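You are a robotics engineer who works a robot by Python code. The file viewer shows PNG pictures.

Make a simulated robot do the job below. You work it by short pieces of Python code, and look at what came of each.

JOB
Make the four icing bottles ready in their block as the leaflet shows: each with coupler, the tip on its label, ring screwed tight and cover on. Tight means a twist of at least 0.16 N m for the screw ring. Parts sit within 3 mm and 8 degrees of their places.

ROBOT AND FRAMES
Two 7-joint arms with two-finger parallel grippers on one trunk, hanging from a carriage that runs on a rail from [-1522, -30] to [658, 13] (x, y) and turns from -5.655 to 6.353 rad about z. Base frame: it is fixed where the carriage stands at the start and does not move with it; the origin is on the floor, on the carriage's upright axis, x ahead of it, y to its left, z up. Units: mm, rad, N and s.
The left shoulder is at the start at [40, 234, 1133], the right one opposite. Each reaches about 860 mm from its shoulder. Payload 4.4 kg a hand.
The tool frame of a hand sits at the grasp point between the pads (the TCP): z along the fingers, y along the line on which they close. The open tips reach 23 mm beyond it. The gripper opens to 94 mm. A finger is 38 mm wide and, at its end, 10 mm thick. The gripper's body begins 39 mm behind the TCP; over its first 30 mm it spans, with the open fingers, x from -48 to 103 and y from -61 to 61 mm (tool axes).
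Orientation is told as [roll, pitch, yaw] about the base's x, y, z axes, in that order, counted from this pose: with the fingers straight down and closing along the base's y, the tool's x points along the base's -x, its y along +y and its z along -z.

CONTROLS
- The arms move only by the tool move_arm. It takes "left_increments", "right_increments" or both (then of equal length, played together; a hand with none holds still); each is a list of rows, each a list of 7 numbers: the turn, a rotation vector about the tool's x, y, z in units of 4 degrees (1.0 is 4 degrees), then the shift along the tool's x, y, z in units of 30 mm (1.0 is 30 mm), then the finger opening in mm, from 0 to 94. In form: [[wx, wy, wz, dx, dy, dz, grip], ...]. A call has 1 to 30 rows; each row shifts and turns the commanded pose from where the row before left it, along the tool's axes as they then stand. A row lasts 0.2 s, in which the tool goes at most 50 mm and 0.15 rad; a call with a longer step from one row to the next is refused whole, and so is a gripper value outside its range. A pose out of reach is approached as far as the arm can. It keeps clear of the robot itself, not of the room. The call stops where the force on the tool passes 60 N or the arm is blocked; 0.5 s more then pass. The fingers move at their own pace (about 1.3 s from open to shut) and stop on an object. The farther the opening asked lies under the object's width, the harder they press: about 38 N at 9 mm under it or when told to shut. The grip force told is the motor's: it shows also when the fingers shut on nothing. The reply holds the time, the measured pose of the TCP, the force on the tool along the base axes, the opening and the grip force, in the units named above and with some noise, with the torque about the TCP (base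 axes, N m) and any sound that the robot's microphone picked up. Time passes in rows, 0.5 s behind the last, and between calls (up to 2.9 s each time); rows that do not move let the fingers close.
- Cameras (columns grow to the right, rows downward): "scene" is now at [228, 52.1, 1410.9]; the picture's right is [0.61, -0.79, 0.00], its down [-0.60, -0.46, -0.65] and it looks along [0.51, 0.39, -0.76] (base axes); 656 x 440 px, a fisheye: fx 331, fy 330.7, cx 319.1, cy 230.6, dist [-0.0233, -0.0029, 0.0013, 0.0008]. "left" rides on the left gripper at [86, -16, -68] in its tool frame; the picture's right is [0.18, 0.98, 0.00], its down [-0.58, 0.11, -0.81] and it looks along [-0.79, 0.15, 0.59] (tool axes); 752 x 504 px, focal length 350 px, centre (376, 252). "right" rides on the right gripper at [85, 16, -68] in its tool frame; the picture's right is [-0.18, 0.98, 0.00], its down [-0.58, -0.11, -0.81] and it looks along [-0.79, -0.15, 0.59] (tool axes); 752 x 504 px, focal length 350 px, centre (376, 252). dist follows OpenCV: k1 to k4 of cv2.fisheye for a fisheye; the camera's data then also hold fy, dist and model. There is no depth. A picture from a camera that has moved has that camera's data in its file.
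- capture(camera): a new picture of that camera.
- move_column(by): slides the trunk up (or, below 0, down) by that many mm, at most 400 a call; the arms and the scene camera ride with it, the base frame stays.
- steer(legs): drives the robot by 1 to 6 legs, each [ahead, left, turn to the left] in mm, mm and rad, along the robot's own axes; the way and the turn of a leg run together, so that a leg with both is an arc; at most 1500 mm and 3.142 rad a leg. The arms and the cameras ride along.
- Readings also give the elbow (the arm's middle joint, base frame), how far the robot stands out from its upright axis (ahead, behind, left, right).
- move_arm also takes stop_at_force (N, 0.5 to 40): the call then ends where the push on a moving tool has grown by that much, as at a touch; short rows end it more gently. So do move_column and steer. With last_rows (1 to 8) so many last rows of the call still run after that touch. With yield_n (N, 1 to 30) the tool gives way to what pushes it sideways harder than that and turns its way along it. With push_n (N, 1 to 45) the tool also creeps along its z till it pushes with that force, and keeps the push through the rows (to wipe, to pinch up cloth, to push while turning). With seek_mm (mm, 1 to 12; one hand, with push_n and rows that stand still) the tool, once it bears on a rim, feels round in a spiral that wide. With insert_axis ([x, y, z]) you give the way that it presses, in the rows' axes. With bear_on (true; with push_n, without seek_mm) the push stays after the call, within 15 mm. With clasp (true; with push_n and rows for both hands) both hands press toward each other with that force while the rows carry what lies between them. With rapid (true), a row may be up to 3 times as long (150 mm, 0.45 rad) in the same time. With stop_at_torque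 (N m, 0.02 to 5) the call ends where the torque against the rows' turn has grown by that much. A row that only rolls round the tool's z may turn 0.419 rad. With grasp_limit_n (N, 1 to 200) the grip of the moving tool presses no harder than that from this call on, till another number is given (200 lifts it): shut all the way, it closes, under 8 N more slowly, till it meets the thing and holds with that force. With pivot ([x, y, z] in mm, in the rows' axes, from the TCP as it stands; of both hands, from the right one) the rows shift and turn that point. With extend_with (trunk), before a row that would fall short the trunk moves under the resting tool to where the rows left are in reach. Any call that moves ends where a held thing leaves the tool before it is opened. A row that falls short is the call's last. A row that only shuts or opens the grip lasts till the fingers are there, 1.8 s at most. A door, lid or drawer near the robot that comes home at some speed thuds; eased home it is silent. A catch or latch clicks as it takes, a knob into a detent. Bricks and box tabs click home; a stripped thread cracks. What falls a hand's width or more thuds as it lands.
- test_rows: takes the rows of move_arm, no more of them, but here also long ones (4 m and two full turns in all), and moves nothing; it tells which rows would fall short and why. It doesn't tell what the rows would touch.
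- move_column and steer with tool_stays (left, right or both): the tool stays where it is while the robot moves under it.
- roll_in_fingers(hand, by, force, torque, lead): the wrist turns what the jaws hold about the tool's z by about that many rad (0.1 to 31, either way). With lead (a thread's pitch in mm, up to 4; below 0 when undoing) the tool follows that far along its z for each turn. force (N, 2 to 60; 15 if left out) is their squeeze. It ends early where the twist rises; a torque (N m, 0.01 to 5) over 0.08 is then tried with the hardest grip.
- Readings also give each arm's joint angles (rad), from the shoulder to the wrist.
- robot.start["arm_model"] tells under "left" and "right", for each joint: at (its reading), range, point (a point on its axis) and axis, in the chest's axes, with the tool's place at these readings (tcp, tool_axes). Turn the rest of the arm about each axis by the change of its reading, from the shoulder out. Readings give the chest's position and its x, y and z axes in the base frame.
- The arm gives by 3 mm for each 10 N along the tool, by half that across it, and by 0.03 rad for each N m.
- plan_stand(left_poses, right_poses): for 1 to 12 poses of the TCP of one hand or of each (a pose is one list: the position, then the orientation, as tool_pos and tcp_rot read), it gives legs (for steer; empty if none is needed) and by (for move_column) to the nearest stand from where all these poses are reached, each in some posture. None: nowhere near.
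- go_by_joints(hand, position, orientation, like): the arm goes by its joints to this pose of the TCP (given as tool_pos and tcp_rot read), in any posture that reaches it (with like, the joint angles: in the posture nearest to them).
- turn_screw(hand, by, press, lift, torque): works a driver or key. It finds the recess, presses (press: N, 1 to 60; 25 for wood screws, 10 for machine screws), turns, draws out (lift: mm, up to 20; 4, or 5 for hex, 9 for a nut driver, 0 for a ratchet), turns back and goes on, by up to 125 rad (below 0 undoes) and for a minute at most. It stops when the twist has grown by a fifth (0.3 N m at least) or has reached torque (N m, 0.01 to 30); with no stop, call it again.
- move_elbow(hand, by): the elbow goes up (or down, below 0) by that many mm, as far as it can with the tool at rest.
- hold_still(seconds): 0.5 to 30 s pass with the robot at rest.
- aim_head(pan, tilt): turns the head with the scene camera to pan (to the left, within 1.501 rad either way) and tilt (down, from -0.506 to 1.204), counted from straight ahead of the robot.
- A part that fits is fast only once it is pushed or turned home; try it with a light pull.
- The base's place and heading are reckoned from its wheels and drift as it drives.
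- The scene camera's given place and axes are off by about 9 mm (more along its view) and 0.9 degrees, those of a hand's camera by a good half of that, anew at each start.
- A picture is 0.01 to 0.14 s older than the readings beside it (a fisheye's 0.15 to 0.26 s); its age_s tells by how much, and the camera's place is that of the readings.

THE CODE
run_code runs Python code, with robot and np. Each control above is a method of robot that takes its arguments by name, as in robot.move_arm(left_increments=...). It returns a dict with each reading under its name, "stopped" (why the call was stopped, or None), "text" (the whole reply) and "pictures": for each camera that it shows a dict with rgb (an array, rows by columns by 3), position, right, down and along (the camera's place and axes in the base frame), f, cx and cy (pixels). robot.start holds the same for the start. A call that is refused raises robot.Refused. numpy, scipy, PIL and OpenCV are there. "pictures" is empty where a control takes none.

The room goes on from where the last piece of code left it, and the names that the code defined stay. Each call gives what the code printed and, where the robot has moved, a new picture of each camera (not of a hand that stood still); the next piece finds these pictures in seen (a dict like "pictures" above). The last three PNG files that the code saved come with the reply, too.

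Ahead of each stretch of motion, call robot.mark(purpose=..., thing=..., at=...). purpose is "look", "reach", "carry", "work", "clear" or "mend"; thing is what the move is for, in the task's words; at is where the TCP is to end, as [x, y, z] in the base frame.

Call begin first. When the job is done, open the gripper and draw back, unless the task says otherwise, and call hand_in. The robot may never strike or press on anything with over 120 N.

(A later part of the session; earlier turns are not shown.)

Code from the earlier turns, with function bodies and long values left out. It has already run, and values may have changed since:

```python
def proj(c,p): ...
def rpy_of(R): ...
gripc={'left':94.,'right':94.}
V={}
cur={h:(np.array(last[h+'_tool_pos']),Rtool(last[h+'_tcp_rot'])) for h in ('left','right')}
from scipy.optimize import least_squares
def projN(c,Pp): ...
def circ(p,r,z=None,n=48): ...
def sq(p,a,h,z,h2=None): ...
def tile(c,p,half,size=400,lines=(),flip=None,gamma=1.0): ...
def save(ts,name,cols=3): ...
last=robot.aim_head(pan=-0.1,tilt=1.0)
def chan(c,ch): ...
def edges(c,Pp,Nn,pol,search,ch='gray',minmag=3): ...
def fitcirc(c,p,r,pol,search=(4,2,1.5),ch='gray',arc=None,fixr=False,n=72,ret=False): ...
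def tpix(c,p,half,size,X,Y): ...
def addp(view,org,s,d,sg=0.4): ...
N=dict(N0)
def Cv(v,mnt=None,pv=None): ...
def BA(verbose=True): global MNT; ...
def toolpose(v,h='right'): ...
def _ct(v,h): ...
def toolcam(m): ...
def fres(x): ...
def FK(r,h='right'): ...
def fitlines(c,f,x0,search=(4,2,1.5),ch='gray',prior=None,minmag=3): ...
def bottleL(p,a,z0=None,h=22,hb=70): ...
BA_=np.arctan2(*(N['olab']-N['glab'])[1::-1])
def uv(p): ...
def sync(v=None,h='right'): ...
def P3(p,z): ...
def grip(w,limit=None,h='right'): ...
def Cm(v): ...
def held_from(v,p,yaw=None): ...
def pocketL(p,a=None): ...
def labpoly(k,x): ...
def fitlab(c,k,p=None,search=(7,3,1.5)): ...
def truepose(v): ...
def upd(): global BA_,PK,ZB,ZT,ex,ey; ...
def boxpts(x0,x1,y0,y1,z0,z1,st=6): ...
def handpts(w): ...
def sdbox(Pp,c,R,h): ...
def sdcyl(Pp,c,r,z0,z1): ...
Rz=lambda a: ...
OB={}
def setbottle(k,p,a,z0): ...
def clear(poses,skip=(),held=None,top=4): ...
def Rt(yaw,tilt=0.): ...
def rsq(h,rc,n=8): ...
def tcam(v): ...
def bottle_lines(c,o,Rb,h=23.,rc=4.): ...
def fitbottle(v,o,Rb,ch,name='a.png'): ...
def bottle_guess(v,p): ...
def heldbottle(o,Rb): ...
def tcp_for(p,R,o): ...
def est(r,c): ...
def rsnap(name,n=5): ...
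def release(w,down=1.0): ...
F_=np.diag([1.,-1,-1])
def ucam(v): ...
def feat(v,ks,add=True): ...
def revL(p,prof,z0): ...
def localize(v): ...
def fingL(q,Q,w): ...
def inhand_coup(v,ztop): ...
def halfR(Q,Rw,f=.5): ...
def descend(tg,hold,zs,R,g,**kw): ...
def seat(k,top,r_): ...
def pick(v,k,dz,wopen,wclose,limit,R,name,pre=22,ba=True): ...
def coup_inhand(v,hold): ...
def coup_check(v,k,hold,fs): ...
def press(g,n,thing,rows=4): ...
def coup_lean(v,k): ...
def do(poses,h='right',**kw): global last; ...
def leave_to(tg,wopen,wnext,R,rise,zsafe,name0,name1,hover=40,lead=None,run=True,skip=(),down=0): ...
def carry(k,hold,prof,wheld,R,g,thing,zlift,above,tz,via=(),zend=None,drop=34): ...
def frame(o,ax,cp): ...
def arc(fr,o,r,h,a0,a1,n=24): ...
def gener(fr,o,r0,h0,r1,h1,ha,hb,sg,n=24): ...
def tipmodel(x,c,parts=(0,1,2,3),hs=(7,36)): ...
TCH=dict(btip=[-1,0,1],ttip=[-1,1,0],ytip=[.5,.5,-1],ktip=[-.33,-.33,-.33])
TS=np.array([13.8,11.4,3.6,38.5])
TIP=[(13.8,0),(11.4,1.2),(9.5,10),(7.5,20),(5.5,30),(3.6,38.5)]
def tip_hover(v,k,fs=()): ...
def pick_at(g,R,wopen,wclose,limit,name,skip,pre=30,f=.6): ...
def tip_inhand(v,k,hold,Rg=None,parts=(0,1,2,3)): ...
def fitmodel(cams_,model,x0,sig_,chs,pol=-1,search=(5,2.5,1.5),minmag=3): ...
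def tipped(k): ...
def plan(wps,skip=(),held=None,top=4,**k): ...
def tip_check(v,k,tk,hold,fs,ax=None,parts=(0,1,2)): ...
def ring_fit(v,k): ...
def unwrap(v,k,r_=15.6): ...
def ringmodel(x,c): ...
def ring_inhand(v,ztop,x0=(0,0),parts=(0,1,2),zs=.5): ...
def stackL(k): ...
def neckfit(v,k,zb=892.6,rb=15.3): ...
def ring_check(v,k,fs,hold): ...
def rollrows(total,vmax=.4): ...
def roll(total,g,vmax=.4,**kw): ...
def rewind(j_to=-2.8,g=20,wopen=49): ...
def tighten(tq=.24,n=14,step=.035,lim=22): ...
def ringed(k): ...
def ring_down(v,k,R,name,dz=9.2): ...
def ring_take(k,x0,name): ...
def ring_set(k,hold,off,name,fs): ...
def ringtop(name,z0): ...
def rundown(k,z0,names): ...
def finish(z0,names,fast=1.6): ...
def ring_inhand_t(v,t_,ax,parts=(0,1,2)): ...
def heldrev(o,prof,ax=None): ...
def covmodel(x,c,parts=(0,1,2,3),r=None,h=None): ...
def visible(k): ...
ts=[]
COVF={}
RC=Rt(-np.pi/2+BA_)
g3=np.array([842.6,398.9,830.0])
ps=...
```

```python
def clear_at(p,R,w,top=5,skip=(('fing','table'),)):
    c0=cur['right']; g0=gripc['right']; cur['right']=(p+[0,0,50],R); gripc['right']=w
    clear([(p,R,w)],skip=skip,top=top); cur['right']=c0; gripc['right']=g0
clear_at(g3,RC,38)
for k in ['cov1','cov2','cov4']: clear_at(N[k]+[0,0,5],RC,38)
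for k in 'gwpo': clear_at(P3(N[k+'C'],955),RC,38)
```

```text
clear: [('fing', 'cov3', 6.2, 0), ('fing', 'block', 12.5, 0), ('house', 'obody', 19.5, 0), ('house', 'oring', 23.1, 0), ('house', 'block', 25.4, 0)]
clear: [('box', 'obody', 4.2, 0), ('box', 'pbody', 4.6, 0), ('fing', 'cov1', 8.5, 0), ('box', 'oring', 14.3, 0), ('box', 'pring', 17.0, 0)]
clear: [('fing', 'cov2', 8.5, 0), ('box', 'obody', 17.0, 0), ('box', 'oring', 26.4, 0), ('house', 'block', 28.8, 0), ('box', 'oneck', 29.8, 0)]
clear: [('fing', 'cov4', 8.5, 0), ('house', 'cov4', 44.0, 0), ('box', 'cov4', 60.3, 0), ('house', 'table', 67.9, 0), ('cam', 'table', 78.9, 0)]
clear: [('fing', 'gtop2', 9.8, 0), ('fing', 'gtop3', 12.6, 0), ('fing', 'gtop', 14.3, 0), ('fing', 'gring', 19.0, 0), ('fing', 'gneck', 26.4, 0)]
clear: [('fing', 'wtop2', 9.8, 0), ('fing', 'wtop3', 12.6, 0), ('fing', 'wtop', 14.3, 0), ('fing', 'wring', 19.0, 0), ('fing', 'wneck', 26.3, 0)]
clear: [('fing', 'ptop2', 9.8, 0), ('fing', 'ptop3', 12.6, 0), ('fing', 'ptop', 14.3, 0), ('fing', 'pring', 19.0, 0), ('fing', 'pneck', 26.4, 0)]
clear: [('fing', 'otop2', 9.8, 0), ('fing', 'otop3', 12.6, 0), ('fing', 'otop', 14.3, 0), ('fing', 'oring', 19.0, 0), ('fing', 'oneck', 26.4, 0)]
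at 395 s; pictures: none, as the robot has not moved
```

```python
leave_to(g3,52,40,RC,50,995,'screw ring','cover',hover=36,lead=[(np.array([822,397,980.]),Rt(np.radians(-62)),46)])
rsnap('r103')
def cov_tool(v,x0,sig=(3,3,.5,.1,.1),parts=(0,1,2,3),h=24,search=(5,2.5,1.5)):
    u=ucam(v); md=lambda x,c:covmodel(x,c,parts,10.55,h)
    x,e,n=fitmodel([u],md,x0,sig,'red',search=search); print('cover top (upright tool frame)',np.round(x[:3],2),np.round(np.degrees(x[3:]),1),e,n)
    return x,tile(u,x[:3]-[0,0,12],30,500,[p for p,_ in md(x,u)],gamma=.8)
def cov_guess(k):
    q,Q=cur['right']; a=F_@(Q.T@np.array([*COVF[k][3:5],1.])); return np.r_[F_@(Q.T@(N[k]-q)),a[:2]/a[2]]
x0=cov_guess('cov3'); print(x0)
x,im=cov_tool('r103',x0); save([im],'a.png',1)
q,Q=cur['right']; print(q+Q@(F_@x[:3]),N['cov3'])
```

```text
14 every row is in reach
clear: [('fing', 'oring', 6.0, 0), ('fing', 'oneck', 9.4, 0), ('fing', 'obody', 12.9, 0), ('house', 'otop3', 13.1, 0), ('fing', 'otop', 14.4, 0)]
wrist-shoulder 334..352
t 395.4 stop  pos [741.8, 390.3, 917.0] rot [0.002, 0.004, -0.328] F [0.1, -0.4, -0.3] T [0.0, 0.02, -0.02] w 51.2 0.0
t 398.6 stop  pos [843.6, 398.1, 865.7] rot [0.002, 0.0, -1.456] F [-0.7, 0.4, -0.2] T [0.01, 0.01, 0.0] w 40.5 0.0
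r103 [843.22 397.9  866.56] [    4.31    -1.27 -1456.24] miss [ 0.62 -1.    0.56] [-0.77 -4.43 -1.72]
[  1.05   2.13 -41.24  -0.01   0.15]
cover top (upright tool frame) [  0.63   2.25 -41.36] [0.9 7.2] 0.23 [[24, 24, 24, 24]]
[841.1  398.24 825.19] [841.17 398.67 825.32]
at 399 s; pictures: scene, right, a.png
```

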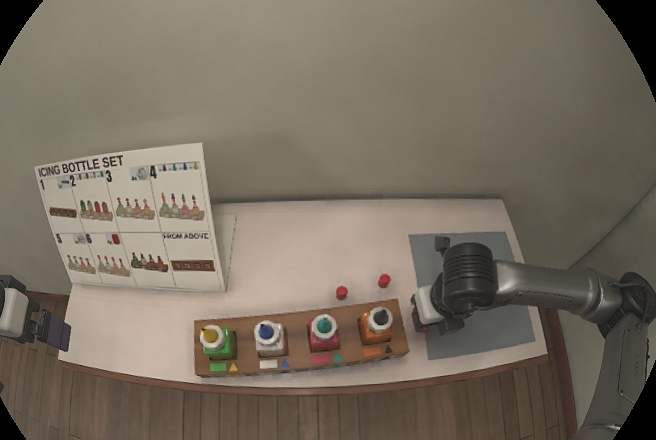

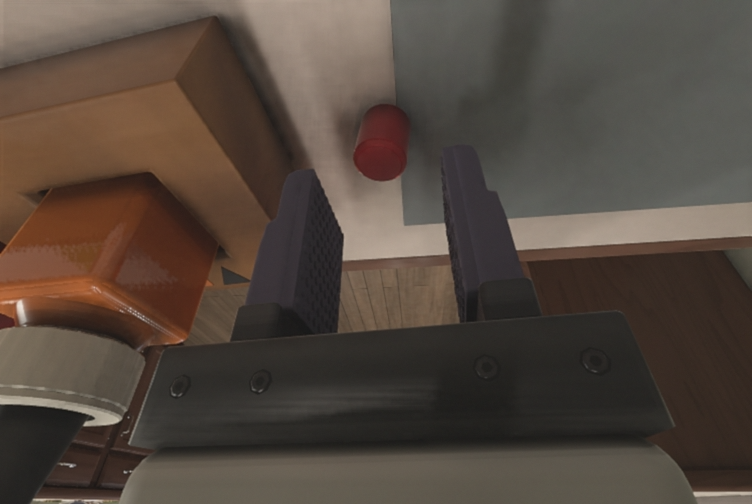

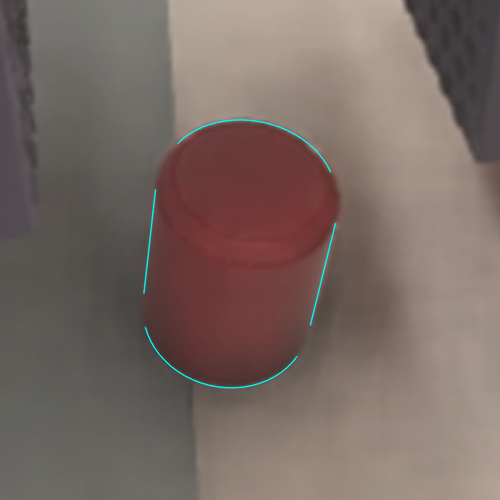

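```python
pick_at(np.array([843.2,398.3,830.3]),RC,40,5,25,'r104',['cov3'],pre=22)
q,Q=cur['right']
x,im=cov_tool('r104',[0,.3,825.6-q[2],0,0],sig=(3,3,.7,.1,.1)); save([im],'a.png',1)
```

```text
clear: [('fing', 'table', 4.8, 4), ('fing', 'block', 12.0, 4), ('house', 'obody', 19.9, 2)]
t 399.9 stop  pos [842.9, 398.4, 830.4] rot [0.002, 0.0, -1.456] F [-0.2, -0.1, 0.1] T [-0.01, 0.0, -0.05] w 40.5 0.0
t 401.3 stop  pos [842.8, 398.4, 830.8] rot [0.002, 0.0, -1.456] F [-0.3, 0.5, 0.2] T [0.03, 0.01, -0.03] w 21.1 22.1
r104 [843.11 398.08 830.78] [    1.61     1.02 -1455.05] miss [-0.09 -0.22  0.48] [1.5  0.29 0.15]
cover top (upright tool frame) [-3.06  1.47 -6.29] [-3.   1.9] 0.27 [[7, 24, 24, 14]]
at 401 s; pictures: scene, right, a.png
```

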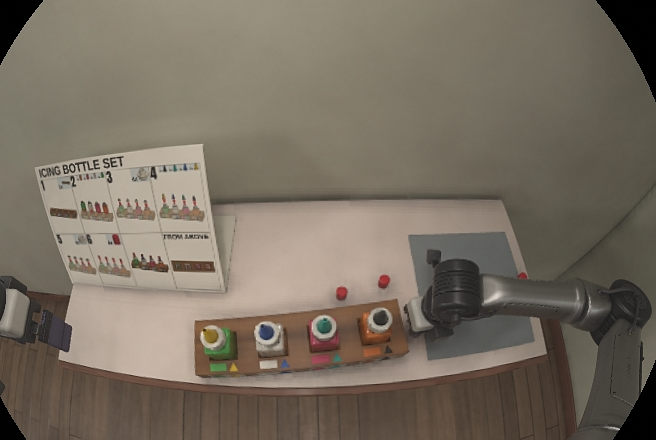

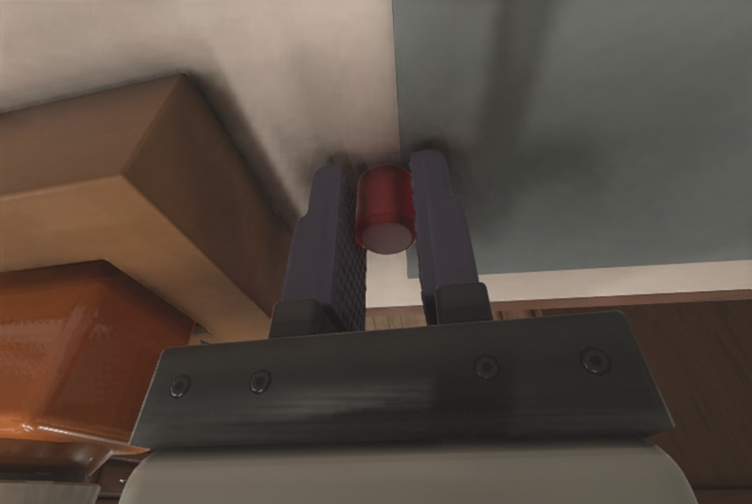

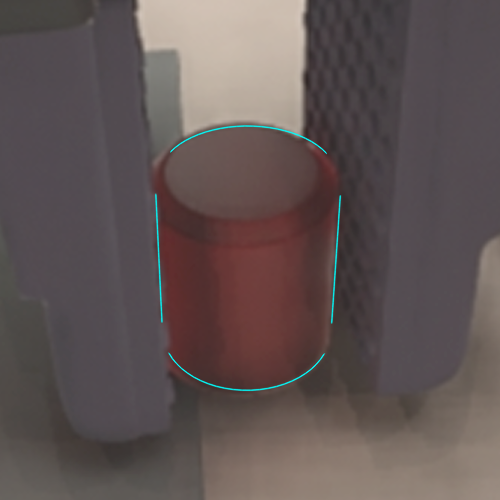

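```python
u=ucam('r104')
ts=[]
for xx in ([0,.35,-5.3,0,0],):
    ts.append(tile(u,np.array([0,0,-17.]),22,760,[],gamma=.55))
    ts.append(tile(u,np.array([0,0,-17.]),22,760,[p for p,_ in covmodel(np.array(xx),u,r=10.55,h=24)]+[circ(np.array(xx[:3]),9.0)],gamma=.55))
save(ts,'a.png',2)
print(last['right_grip_width'])
```

```text
21.1
at 401 s; pictures: a.png
```

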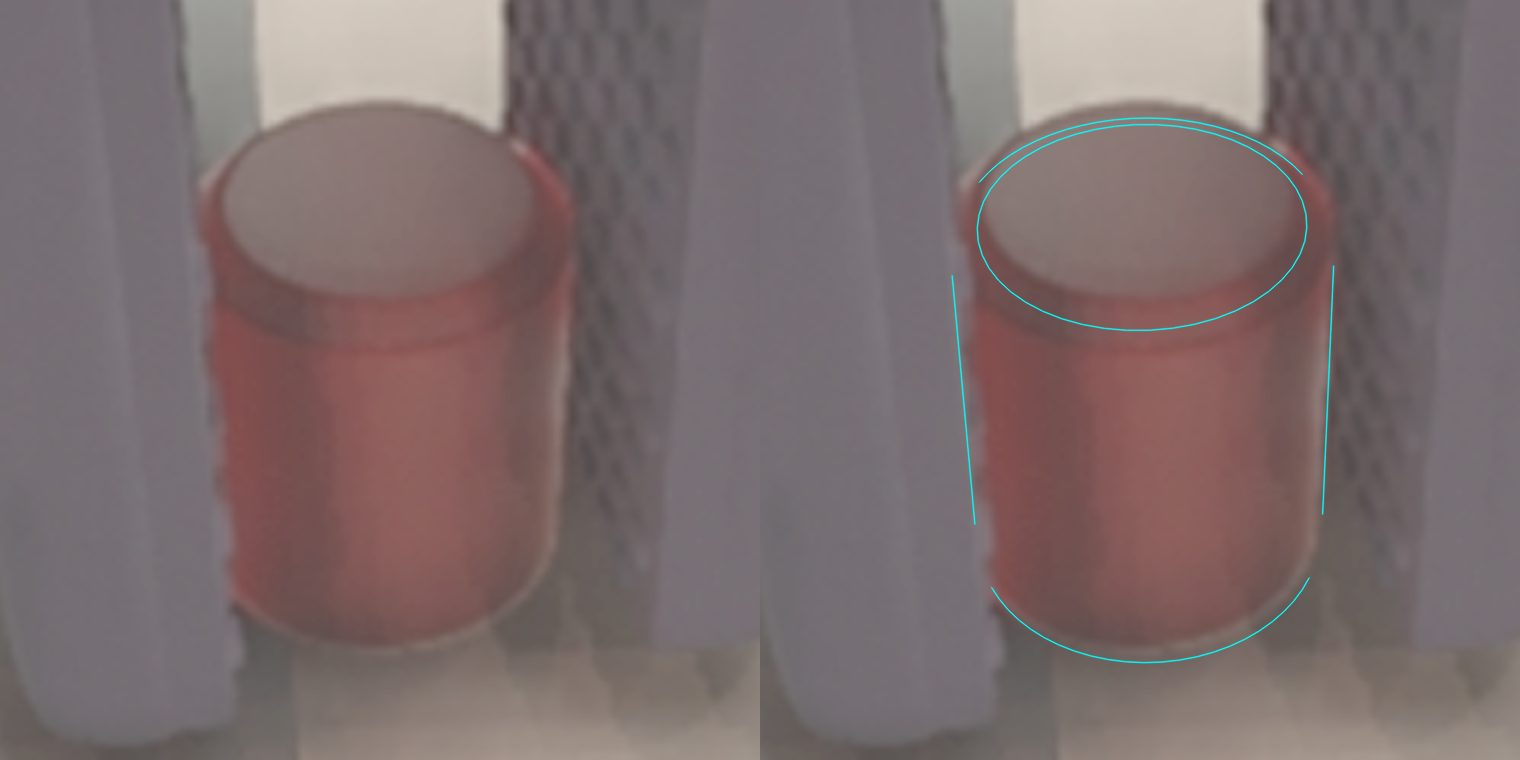

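```python
def fitparts(c,model,x0,sig_,chs,pols,search=(3,2,1.5),minmag=1.5):
    x=np.array(x0,float); x0=x.copy(); sig_=np.array(sig_,float)
    for s in search:
        EE=[edges(c,Pp,Nn,pols[i],s,chs[i],minmag) for i,(Pp,Nn) in enumerate(model(x,c))]; fs=.35 if s<3 else 1.
        def raw(x): return np.concatenate([np.sum((projN(c,Pp)-E)*nn,1)[ok] for (Pp,Nn),(E,nn,mag,ok) in zip(model(x,c),EE)])
        def res(x):
            r=raw(x); return np.r_[np.sign(r)*fs*np.sqrt(np.log1p((r/fs)**2)),(x-x0)/sig_*.6]
        x=least_squares(res,x,x_scale=sig_).x
    return x,round(float(np.median(np.abs(raw(x)))),2),[int(e[3].sum()) for e in EE]
def covheld(x,c):
    o=x[:3]; fr=frame(o,np.array([x[3],x[4],1.]),c['position']); h=x[5]; rf=x[6]
    return [arc(fr,o,rf,0,-110,110,36),arc(fr,o,rf,0,150,210,12),arc(fr,o,10.5,-h,-50,50),gener(fr,o,10.5,-h,10.5,0,-h+2,-4,1)]
u=ucam('r104')
for sig in ([.3,1,2,.03,.03,2,.5],[3,1,2,.03,.03,2,.5],[3,1,2,.1,.03,.2,.05]):
    x,e,n=fitparts(u,covheld,[0,.35,-3.5,0,0,24.8,8.5],sig,['red','gray','red','gray'],[1,1,-1,-1]); print(np.round(x,3),e,n)
    if sig[0]==.3: xa=x
save([tile(u,np.array([0,0,-17.]),22,700,[p for p,_ in covheld(xa,u)],gamma=.55)],'a.png',1)
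```

```text
[ 0.03  0.34 -3.4   0.    0.01 24.27  8.71] 0.18 [32, 12, 19, 24]
[ 1.38  0.04 -2.33 -0.    0.01 23.88  8.64] 0.18 [30, 12, 23, 24]
[ 0.59  0.23 -2.97  0.02  0.   24.74  8.5 ] 0.2 [31, 12, 23, 24]
at 401 s; pictures: a.png
```

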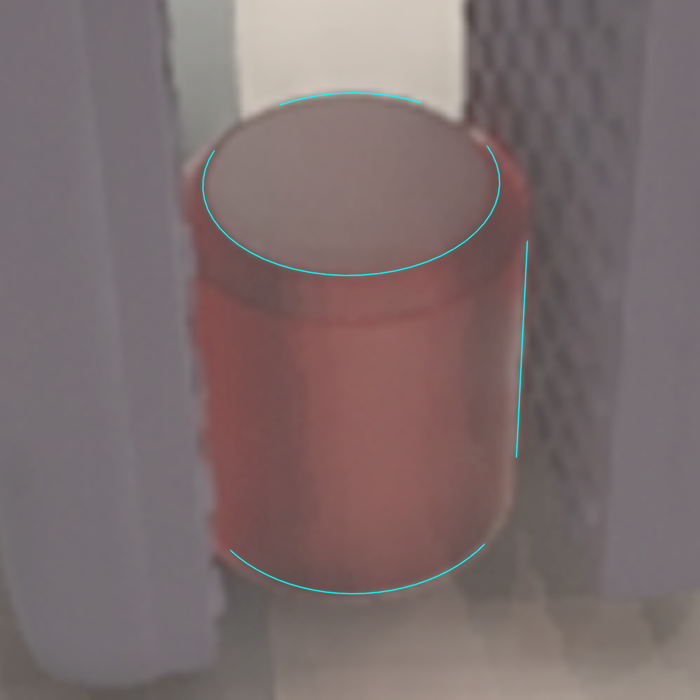

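```python
hold=np.array([0,-.34,27.7]); COV=[(10.55,0),(10.55,22.3),(8.7,24.3)]
def carry_cov(k,hold,R,zlift,via=(),ztop=1006,foot=953,run=True):
    p,Q=cur['right']; tg=P3(N[k+'C'],foot); d=(p-tg)*[1,1,0]; d/=np.linalg.norm(d); e=tcp_for(tg,R,hold)
    wps=[(P3(p-d*4,zlift),Q,5)]+[(np.array(w,float),R,5) for w in via]+[(P3(e,ztop),R,5),(e,R,5)]
    ps=plan(wps,skip=(('held','table'),('fing','table')),held=(heldrev(hold,COV),21),blend=40,v=42,top=5,ease=3)
    if not run: return ps
    robot.mark(purpose='carry',thing='cover',at=[float(x) for x in P3(e,954)]); return do(ps)
ps=carry_cov('o',hold,RC,985,run=False)
for p,R,g in ps: print(np.round(p,1),np.round(np.degrees(rpy_of(R)),1),g)
```

```text
10 every row is in reach
clear: [('held', 'otop3', 6.1, 9), ('fing', 'otop3', 10.0, 9), ('held', 'otop2', 19.0, 9), ('house', 'obody', 19.4, 1), ('fing', 'block', 20.9, 1)]
wrist-shoulder 332..356
[842.9 398.1 840.7] [  0.1   0.1 -83.4] 5.0
[842.3 398.  860.6] [  0.1   0.1 -83.4] 5.0
[841.6 397.9 890.5] [  0.1   0.1 -83.4] 5.0
[840.5 397.9 930.3] [  0.1   0.1 -83.4] 5.0
[835.8 397.4 967. ] [  0.1   0.1 -83.4] 5.0
[813.5 395.5 989.2] [  0.1   0.  -83.4] 5.0
[776.  392.3 998.7] [  0.    0.  -83.3] 5.0
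[ 747.9  389.9 1003.8] [  0.    0.  -83.3] 5.0
[742.5 389.4 990.7] [  0.    0.  -83.3] 5.0
[742.5 389.4 980.7] [  0.    0.  -83.3] 5.0
at 401 s; pictures: scene
```

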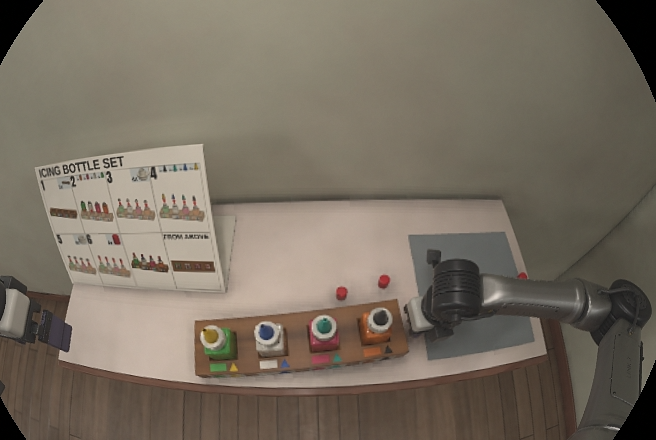

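```python
carry_cov('o',hold,RC,985)
rsnap('r105')
q,Q=cur['right']
x0=F_@(Q.T@(P3(N['oC'],912.6)-q)); print(x0)
x,im=ring_inhand('r105',x0[2],x0[:2],zs=.5)
u=ucam('r105')
xc,e,n=fitparts(u,covheld,xa,[.3,1,2,.03,.03,.3,.1],['red','gray','red','gray'],[1,1,-1,-1]); print(np.round(xc,3),e,n)
save([im,tile(u,np.array([0,0,-35.]),40,500,[p for p,_ in covheld(xc,u)],gamma=.55)],'a.png',2)
```

```text
10 every row is in reach
clear: [('held', 'otop3', 6.1, 9), ('fing', 'otop3', 10.0, 9), ('held', 'otop2', 19.0, 9), ('house', 'obody', 19.4, 1), ('fing', 'block', 20.9, 1)]
wrist-shoulder 332..356
t 403.8 stop  pos [740.7, 392.5, 981.7] rot [0.004, 0.0, -1.456] F [0.4, 0.2, -0.2] T [-0.04, 0.0, -0.01] w 21.0 22.4
r105 [740.29 391.4  981.54] [    2.91     1.4  -1455.3 ] miss [-2.2   1.97  0.84] [ 1.72 -2.73 -0.79]
[ -2.31  -1.42 -68.94]
ring top [ -3.28  -1.05 -69.07] 0.12 [[24, 11, 24]]
[ 0.09  0.31 -3.38 -0.    0.01 24.41  8.71] 0.25 [11, 12, 24, 17]
at 404 s; pictures: scene, right, a.png
```

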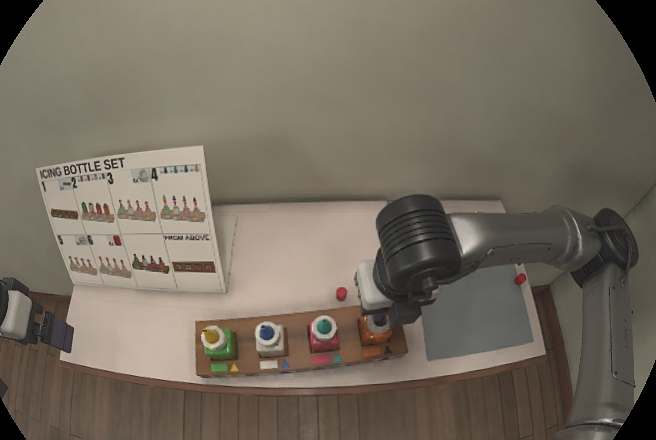

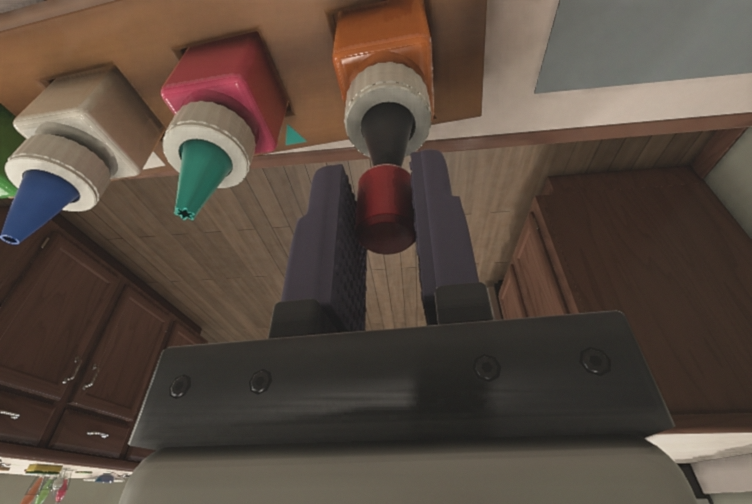

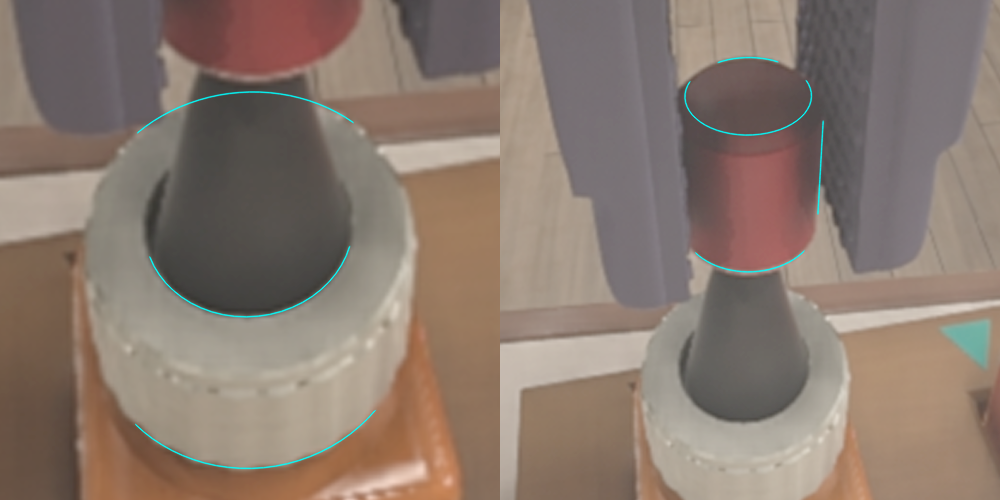

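```python
print(TIP if 'TIP' in globals() else None)
c=Cv('r105'); ts=[]
for k in 'wpo':
    def md(x,c):
        o=x[:3]; fr=frame(o,np.array([0,0,1.]),c['position']); return [arc(fr,o,12.3,0,-70,70),arc(fr,o,19.8,-18,-50,50)]
    x,e,n=fitparts(c,md,[*N[k+'C'][:2],912.6],[1,1,2],['gray','gray'],[1,-1]); print(k,x-P3(N[k+'C'],912.6),e,n)
    ts.append(tile(c,P3(N[k+'C'],920),42,500,[p for p,_ in md(x,c)],gamma=.8))
save(ts,'a.png',3)
```

```text
[(13.8, 0), (11.4, 1.2), (9.5, 10), (7.5, 20), (5.5, 30), (3.6, 38.5)]
w [ 0.48 -0.42  2.04] 0.11 [24, 24]
p [0.   0.21 1.42] 0.11 [24, 24]
o [-0.22 -0.82  0.32] 0.11 [24, 24]
at 404 s; pictures: a.png
```

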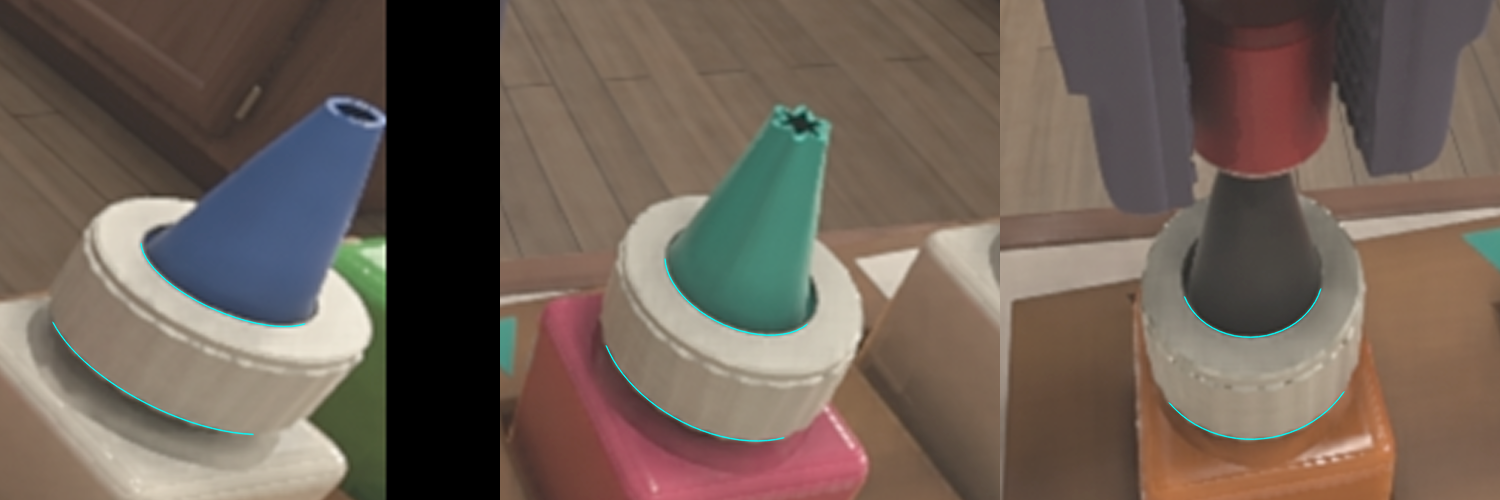

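```python
print(TS)
def tip_axis(v,k,xr,hs=(8,18),ch=None):
    """sideways place of the tip's cone in the upright tool frame, from its two outlines"""
    u=ucam(v); rf,r0,r1,H=TS; ch=ch or TCH[dict(g='ytip',w='btip',p='ttip',o='ktip')[k]]
    def md(x,c):
        o=np.array([xr[0],x[0],xr[2]-3.2]); fr=frame(o,np.array([0,0,1.]),c['position'])
        return [gener(fr,o,r0+x[1],1,r1+x[1],H,*hs,s) for s in(1,-1)]
    x,e,n=fitparts(u,md,[xr[1],0],[2,1],[ch,ch],[-1,-1]); print('tip y, extra r',np.round(x,2),e,n)
    return x,tile(u,xr+[0,0,8],30,500,[p for p,_ in md(x,u)],gamma=.7)
xr,im0=ring_inhand('r105',x0[2],x0[:2],zs=.5)
xt,im=tip_axis('r105','o',xr,hs=(6,16)); save([im],'a.png',1)
```

```text
[13.8 11.4  3.6 38.5]
ring top [ -3.28  -1.05 -69.07] 0.12 [[24, 11, 24]]
tip y, extra r [-0.37 -0.08] 0.11 [22, 24]
at 404 s; pictures: a.png
```

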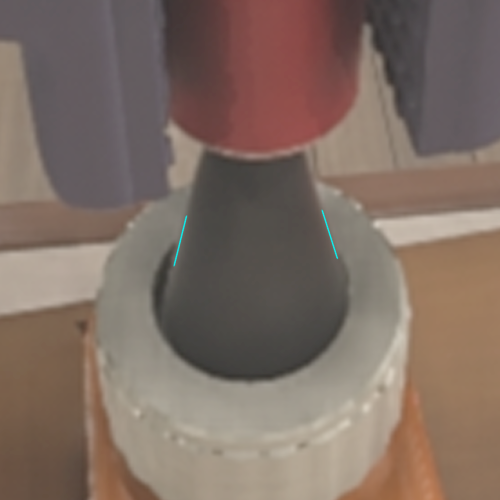

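```python
def cov_step(dxy,zs,name,k,R=None,gain=.8,**kw):
    """dxy: tip axis minus cover foot in the upright tool frame; zs: heights of the cover's foot"""
    q,Q=cur['right']; R=Q if R is None else R; ft=q+Q@hold; t=ft+gain*(Q@(F_@np.array([dxy[0],dxy[1],0])))
    r=descend(t,hold,zs,R,5,**kw); rsnap(name,4); return cov_check(name,k)
def cov_check(v,k,hs=(6,14)):
    q,Q=cur['right']; x0=F_@(Q.T@(P3(N[k+'C'],912.8)-q))
    xr,im0=ring_inhand(v,x0[2],x0[:2],parts=(0,2),zs=.5); xt,im=tip_axis(v,k,xr,hs=hs)
    h=F_@hold; d=np.array([xr[0]-h[0],xt[0]-h[1]]); print('tip minus cover',d,'foot over ring top %.1f'%(h[2]-xr[2]),'foot z %.1f'%(q+Q@hold)[2])
    u=ucam(v); xc,e,n=fitparts(u,covheld,xa,[.3,1,2,.03,.03,.3,.1],['red','gray','red','gray'],[1,1,-1,-1]); print('cover',np.round(xc,2),e,n)
    save([im0,im,tile(u,np.array([0,0,-25.]),34,500,[p for p,_ in covheld(xc,u)],gamma=.55)],'a.png',3); return d
d=cov_step((-3.2,-.68),[951,945,939,936],'r106','o',R=halfR(cur['right'][1],RC,.6),stop_at_force=3)
```

```text
t 405.0 stop  pos [743.6, 388.8, 964.1] rot [0.002, 0.0, -1.456] F [0.2, -0.3, -0.3] T [-0.01, -0.01, -0.01] w 21.0 22.5
r106 [742.75 388.27 962.73] [    1.45     0.24 -1454.92] miss [ 1.58 -0.68 -0.97] [-0.28 -0.32 -0.09]
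ring top [ -0.65   0.53 -49.93] 0.2 [[24, 24]]
tip y, extra r [ 1.37 -0.2 ] 0.22 [22, 22]
tip minus cover [-0.65  1.03] foot over ring top 22.2 foot z 935.0
cover [ 0.22  0.22 -3.26 -0.01  0.01 24.45  8.74] 0.14 [12, 12, 24, 15]
at 405 s; pictures: scene, right, a.png
```

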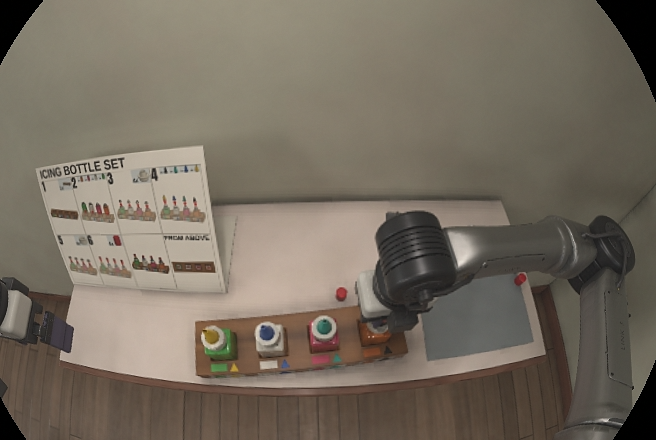

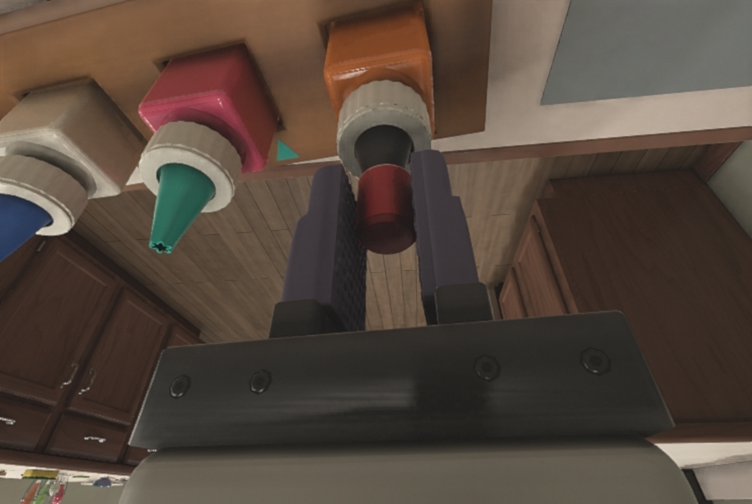

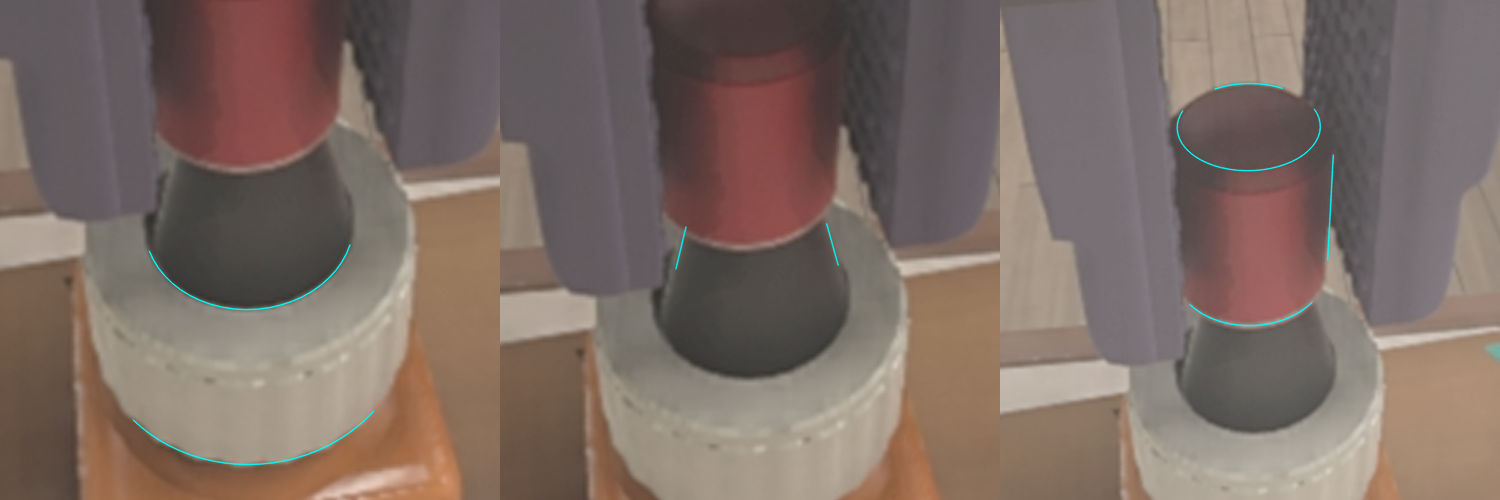

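```python
d=cov_step((-.5,.85),list(np.arange(933.5,918,-1.5)),'r107','o',gain=.7,stop_at_force=3)
print(last['text'][:300])
```

```text
t 406.6 stop stopped in row 5 (right hand): the force on the tool changed by as much as  pos [742.1, 389.3, 957.9] rot [0.002, 0.001, -1.456] F [0.0, 0.4, -0.9] T [0.04, 0.05, -0.02] w 21.0 22.1
NOTE ['heard: snap', "stopped in row 5 (right hand): the force on the tool changed by as much as was asked; the commanded pose now lies on the row's line, as far along as the tool got"]
r107 [741.58 388.72 957.72] [    1.96     3.5  -1455.94] miss [-0.52 -0.58 -0.18] [2.48 0.33 0.06]
ring top [ -1.42  -0.53 -45.  ] 0.11 [[24, 24]]
tip y, extra r [ 0.22 -0.21] 0.29 [14, 20]
tip minus cover [-1.42 -0.12] foot over ring top 17.3 foot z 930.0
cover [ 0.21  0.35 -3.28 -0.    0.02 24.47  8.74] 0.18 [11, 12, 24, 15]
clock: 406.6
left_tool_pos: [246.3, 295.2, 1070.6]
left_tcp_rot: [-0.001, 0.0, 1.64]
left_force: [-0.1, 0.2, 0.1]
left_torque: [0.01, 0.04, 0.02]
left_grip_width: 94.0
left_finger_force: 0.2
left_joint angles: [0.099, 1.735, 0.141, 2.377, 1.859, -1.618, 0.817]
left_elbow: [48.4, 34.5, 1207.0]
right_
at 407 s; pictures: scene, right, a.png
```

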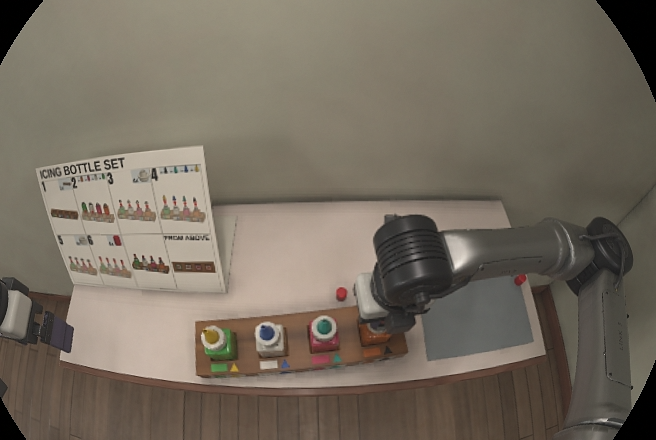

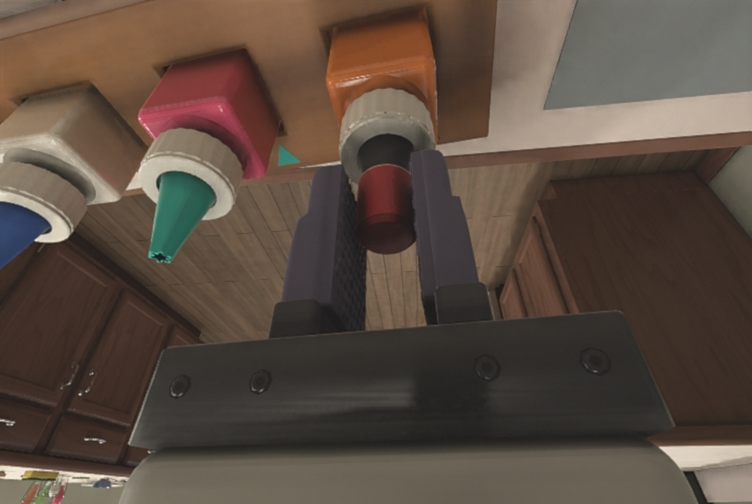

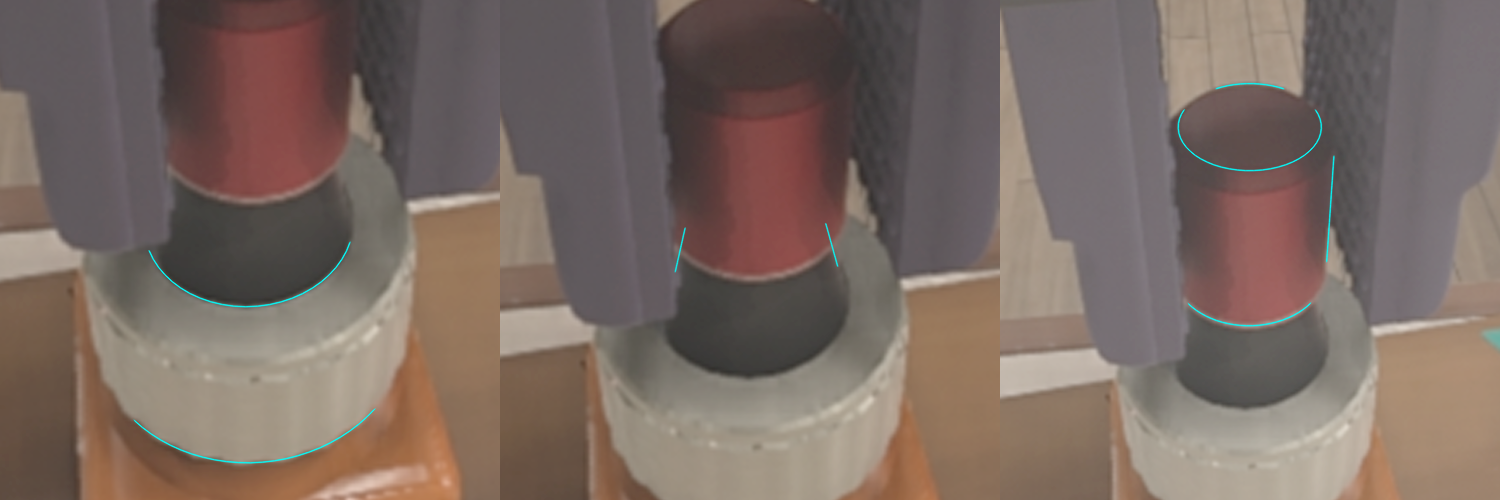

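```python
r=press(5,9,'cover',rows=5)
c0=cur['right']
rsnap('r108',4); d=cov_check('r108','o'); cur['right']=c0
```

```text
t 407.8 stop  pos [742.0, 389.4, 957.8] rot [0.0, 0.001, -1.456] F [0.0, 1.3, 7.2] T [0.0, 0.03, 0.01] w 21.0 22.0
sank -0.08256947365737233 []
r108 [741.5  388.79 957.69] [    1.26     4.91 -1455.69] miss [-0.08  0.08  2.77] [1.32 0.86 0.25]
ring top [ -1.44  -0.56 -45.03] 0.15 [[24, 24]]
tip y, extra r [-0.45  0.42] 0.3 [14, 18]
tip minus cover [-1.44 -0.79] foot over ring top 17.3 foot z 930.0
cover [ 0.2   0.35 -3.28 -0.01  0.02 24.51  8.75] 0.13 [11, 12, 24, 15]
at 408 s; pictures: scene, a.png
```

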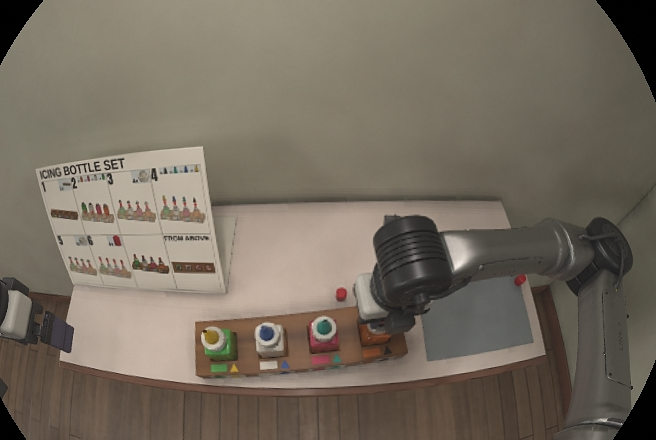

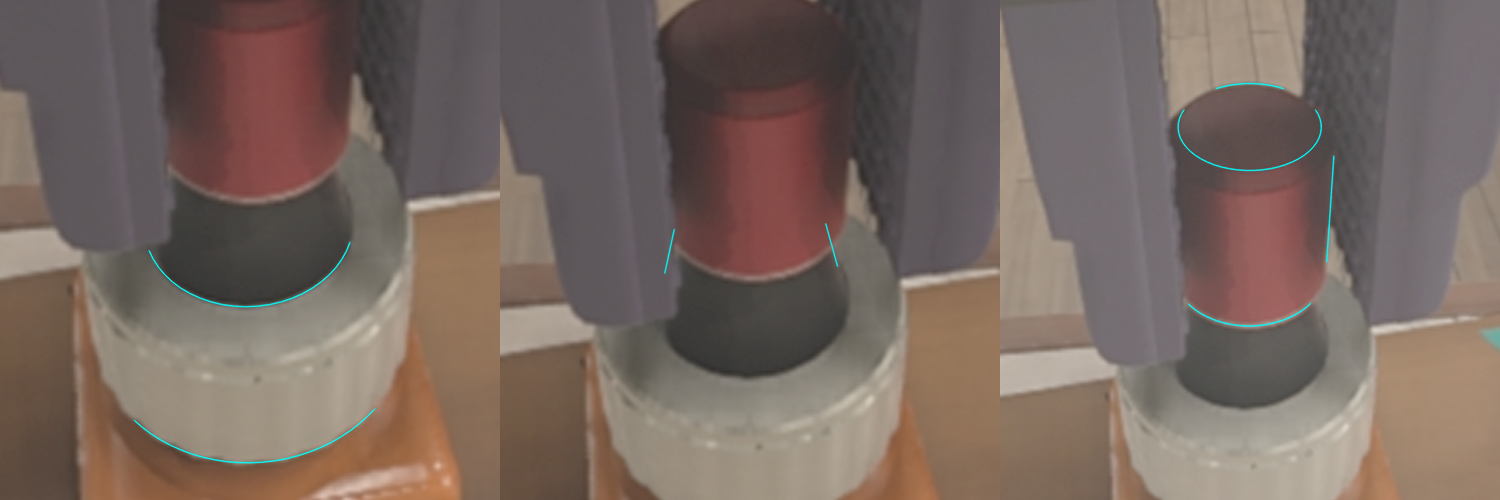

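```python
def tug(k,name,up=2.0):
    p,R=cur['right']; z=last['right_tool_pos'][2]; top=P3(p,z+up)
    robot.mark(purpose='work',thing='cover',at=[float(x) for x in top])
    do([((p+top)/2,R,5),(top,R,5)]); c0=cur['right']; rsnap(name,4); q,Q=cur['right']
    xr,im=ring_inhand(name,-45.0 if k=='o' else ZR,XR,parts=(0,2),zs=2); cur['right']=c0
    return xr,im
XR=(-1.44,-.56)
xr,im=tug('o','r109'); save([im],'a.png',1)
```

```text
t 408.4 stop  pos [741.8, 389.2, 957.7] rot [0.001, 0.002, -1.453] F [-0.4, -0.1, -2.3] T [0.1, 0.03, -0.03] w 21.0 21.7
r109 [741.45 388.29 958.02] [    0.04     3.32 -1454.91] miss [-0.13 -0.43 -1.78] [-0.4   1.89  1.03]
ring top [ -1.31  -0.66 -44.95] 0.11 [[23, 24]]
at 408 s; pictures: scene, a.png
```

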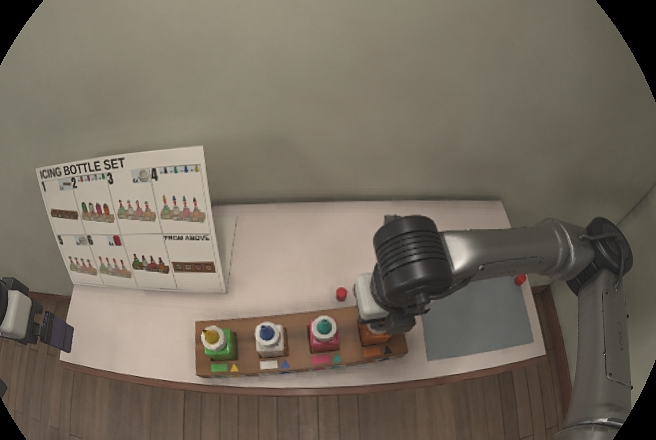

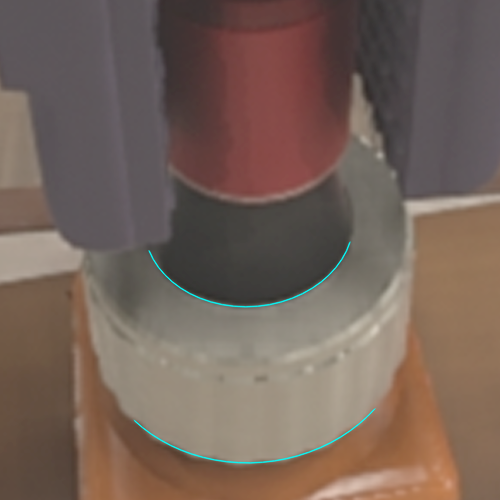

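```python
def covered(k): OB[k+'cov']=('c',N[k+'C'].copy(),10.6,930,954.5)
covered('o')
g4=P3(N['cov4'],830.8); R4=Rt(np.radians(-70))
leave_to(g4,42,40,R4,45,1000,'cover','cover',hover=36,lead=[(np.array([880,425,985.]),Rt(np.radians(-78)),40)],down=1.8)
rsnap('r110')
x0=cov_guess('cov4'); print(x0)
x,im=cov_tool('r110',x0); save([im],'a.png',1)
q,Q=cur['right']; print(q+Q@(F_@x[:3]),N['cov4'],last['right_joint angles'])
```

```text
14 every row is in reach
clear: [('fing', 'ocov', 9.8, 0), ('fing', 'otop2', 13.3, 0), ('fing', 'otop3', 14.0, 0), ('fing', 'cov4', 19.9, 13), ('fing', 'otop', 23.1, 0)]
wrist-shoulder 347..480
t 409.4 stop  pos [741.7, 389.3, 958.0] rot [0.001, 0.002, -1.453] F [-0.2, -0.2, 0.6] T [-0.01, 0.0, -0.02] w 41.8 0.0
t 412.7 stop  pos [1105.2, 484.7, 863.1] rot [-0.011, -0.006, -1.217] F [-0.9, 0.9, -0.2] T [-0.02, -0.01, 0.0] w 39.5 0.1
r110 [1104.22  484.18  863.26] [   -9.44    -2.62 -1215.94] miss [ 1.26  0.67 -3.54] [-5.72  7.96  5.78]
[ -0.09   1.07 -36.93  -0.     0.  ]
cover top (upright tool frame) [ -1.37   1.4  -36.87] [-0.1  1.1] 0.18 [[24, 24, 24, 24]]
[1103.08  482.19  826.4 ] [1102.96  483.51  826.33] [1.107, 1.351, -1.353, 1.798, -1.712, 1.367, 0.164]
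at 413 s; pictures: scene, right, a.png
```

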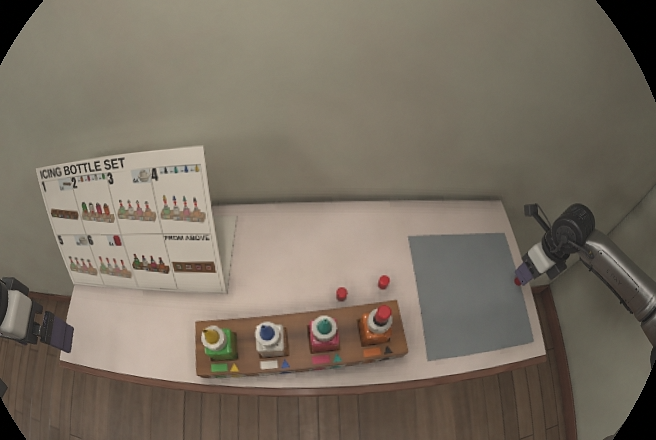

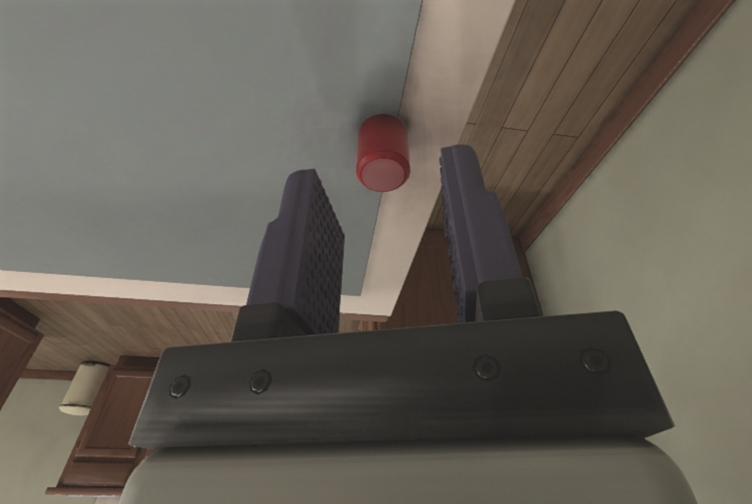

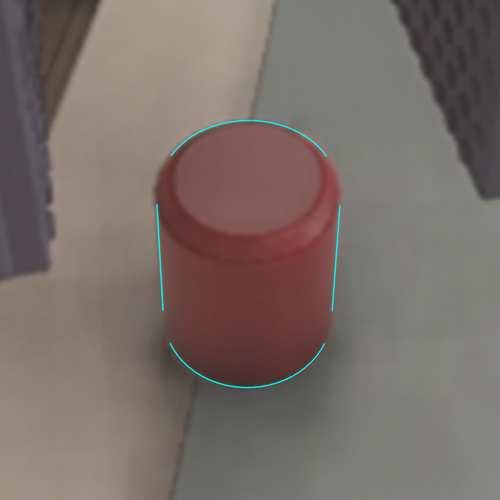

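```python
pick_at(np.array([1103.2,482.7,830.9]),R4,40,5,25,'r111',['cov4'],pre=20)
def cov_hold(v,xprior,zfoot):
    u=ucam(v); q,Q=cur['right']; ztop=zfoot+24.4-q[2]
    xc,e,n=fitparts(u,covheld,[xprior,.35,ztop,0,0,24.4,8.72],[1,.5,.7,.02,.02,.3,.1],['red','gray','red','gray'],[1,1,-1,-1]); print('cover',np.round(xc,2),e,n,'priors',xprior,ztop)
    save([tile(u,np.array([0,0,-17.]),22,600,[p for p,_ in covheld(xc,u)],gamma=.55)],'a.png',1)
    return xc,F_@(xc[:3]-xc[5]*np.array([xc[3],xc[4],1]))
q,Q=cur['right']
xa,hold=cov_hold('r111',(F_@(Q.T@(np.array([1103.05,482.6,826])-q)))[0],802.8); print(hold)
```

```text
clear: [('fing', 'table', 5.4, 3), ('house', 'table', 67.3, 3), ('cam', 'table', 78.2, 3)]
t 413.9 stop  pos [1101.0, 482.9, 832.0] rot [-0.001, -0.008, -1.226] F [0.5, -0.3, 0.2] T [0.04, 0.02, -0.01] w 39.5 0.1
t 415.3 stop  pos [1102.0, 483.5, 831.9] rot [0.0, -0.004, -1.219] F [0.1, 0.1, 0.6] T [0.04, 0.03, 0.03] w 20.7 22.7
r111 [1101.46  482.16  832.07] [    0.1     -2.23 -1219.27] miss [-1.74 -0.54  1.17] [ 0.24 -4.05  0.15]
cover [ 0.1   0.33 -4.29  0.   -0.   24.4   8.71] 0.16 [17, 12, 23, 24] priors -0.11879970235056928 -4.867444538752579
[ 0.08 -0.39 28.69]
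at 415 s; pictures: scene, right, a.png
```

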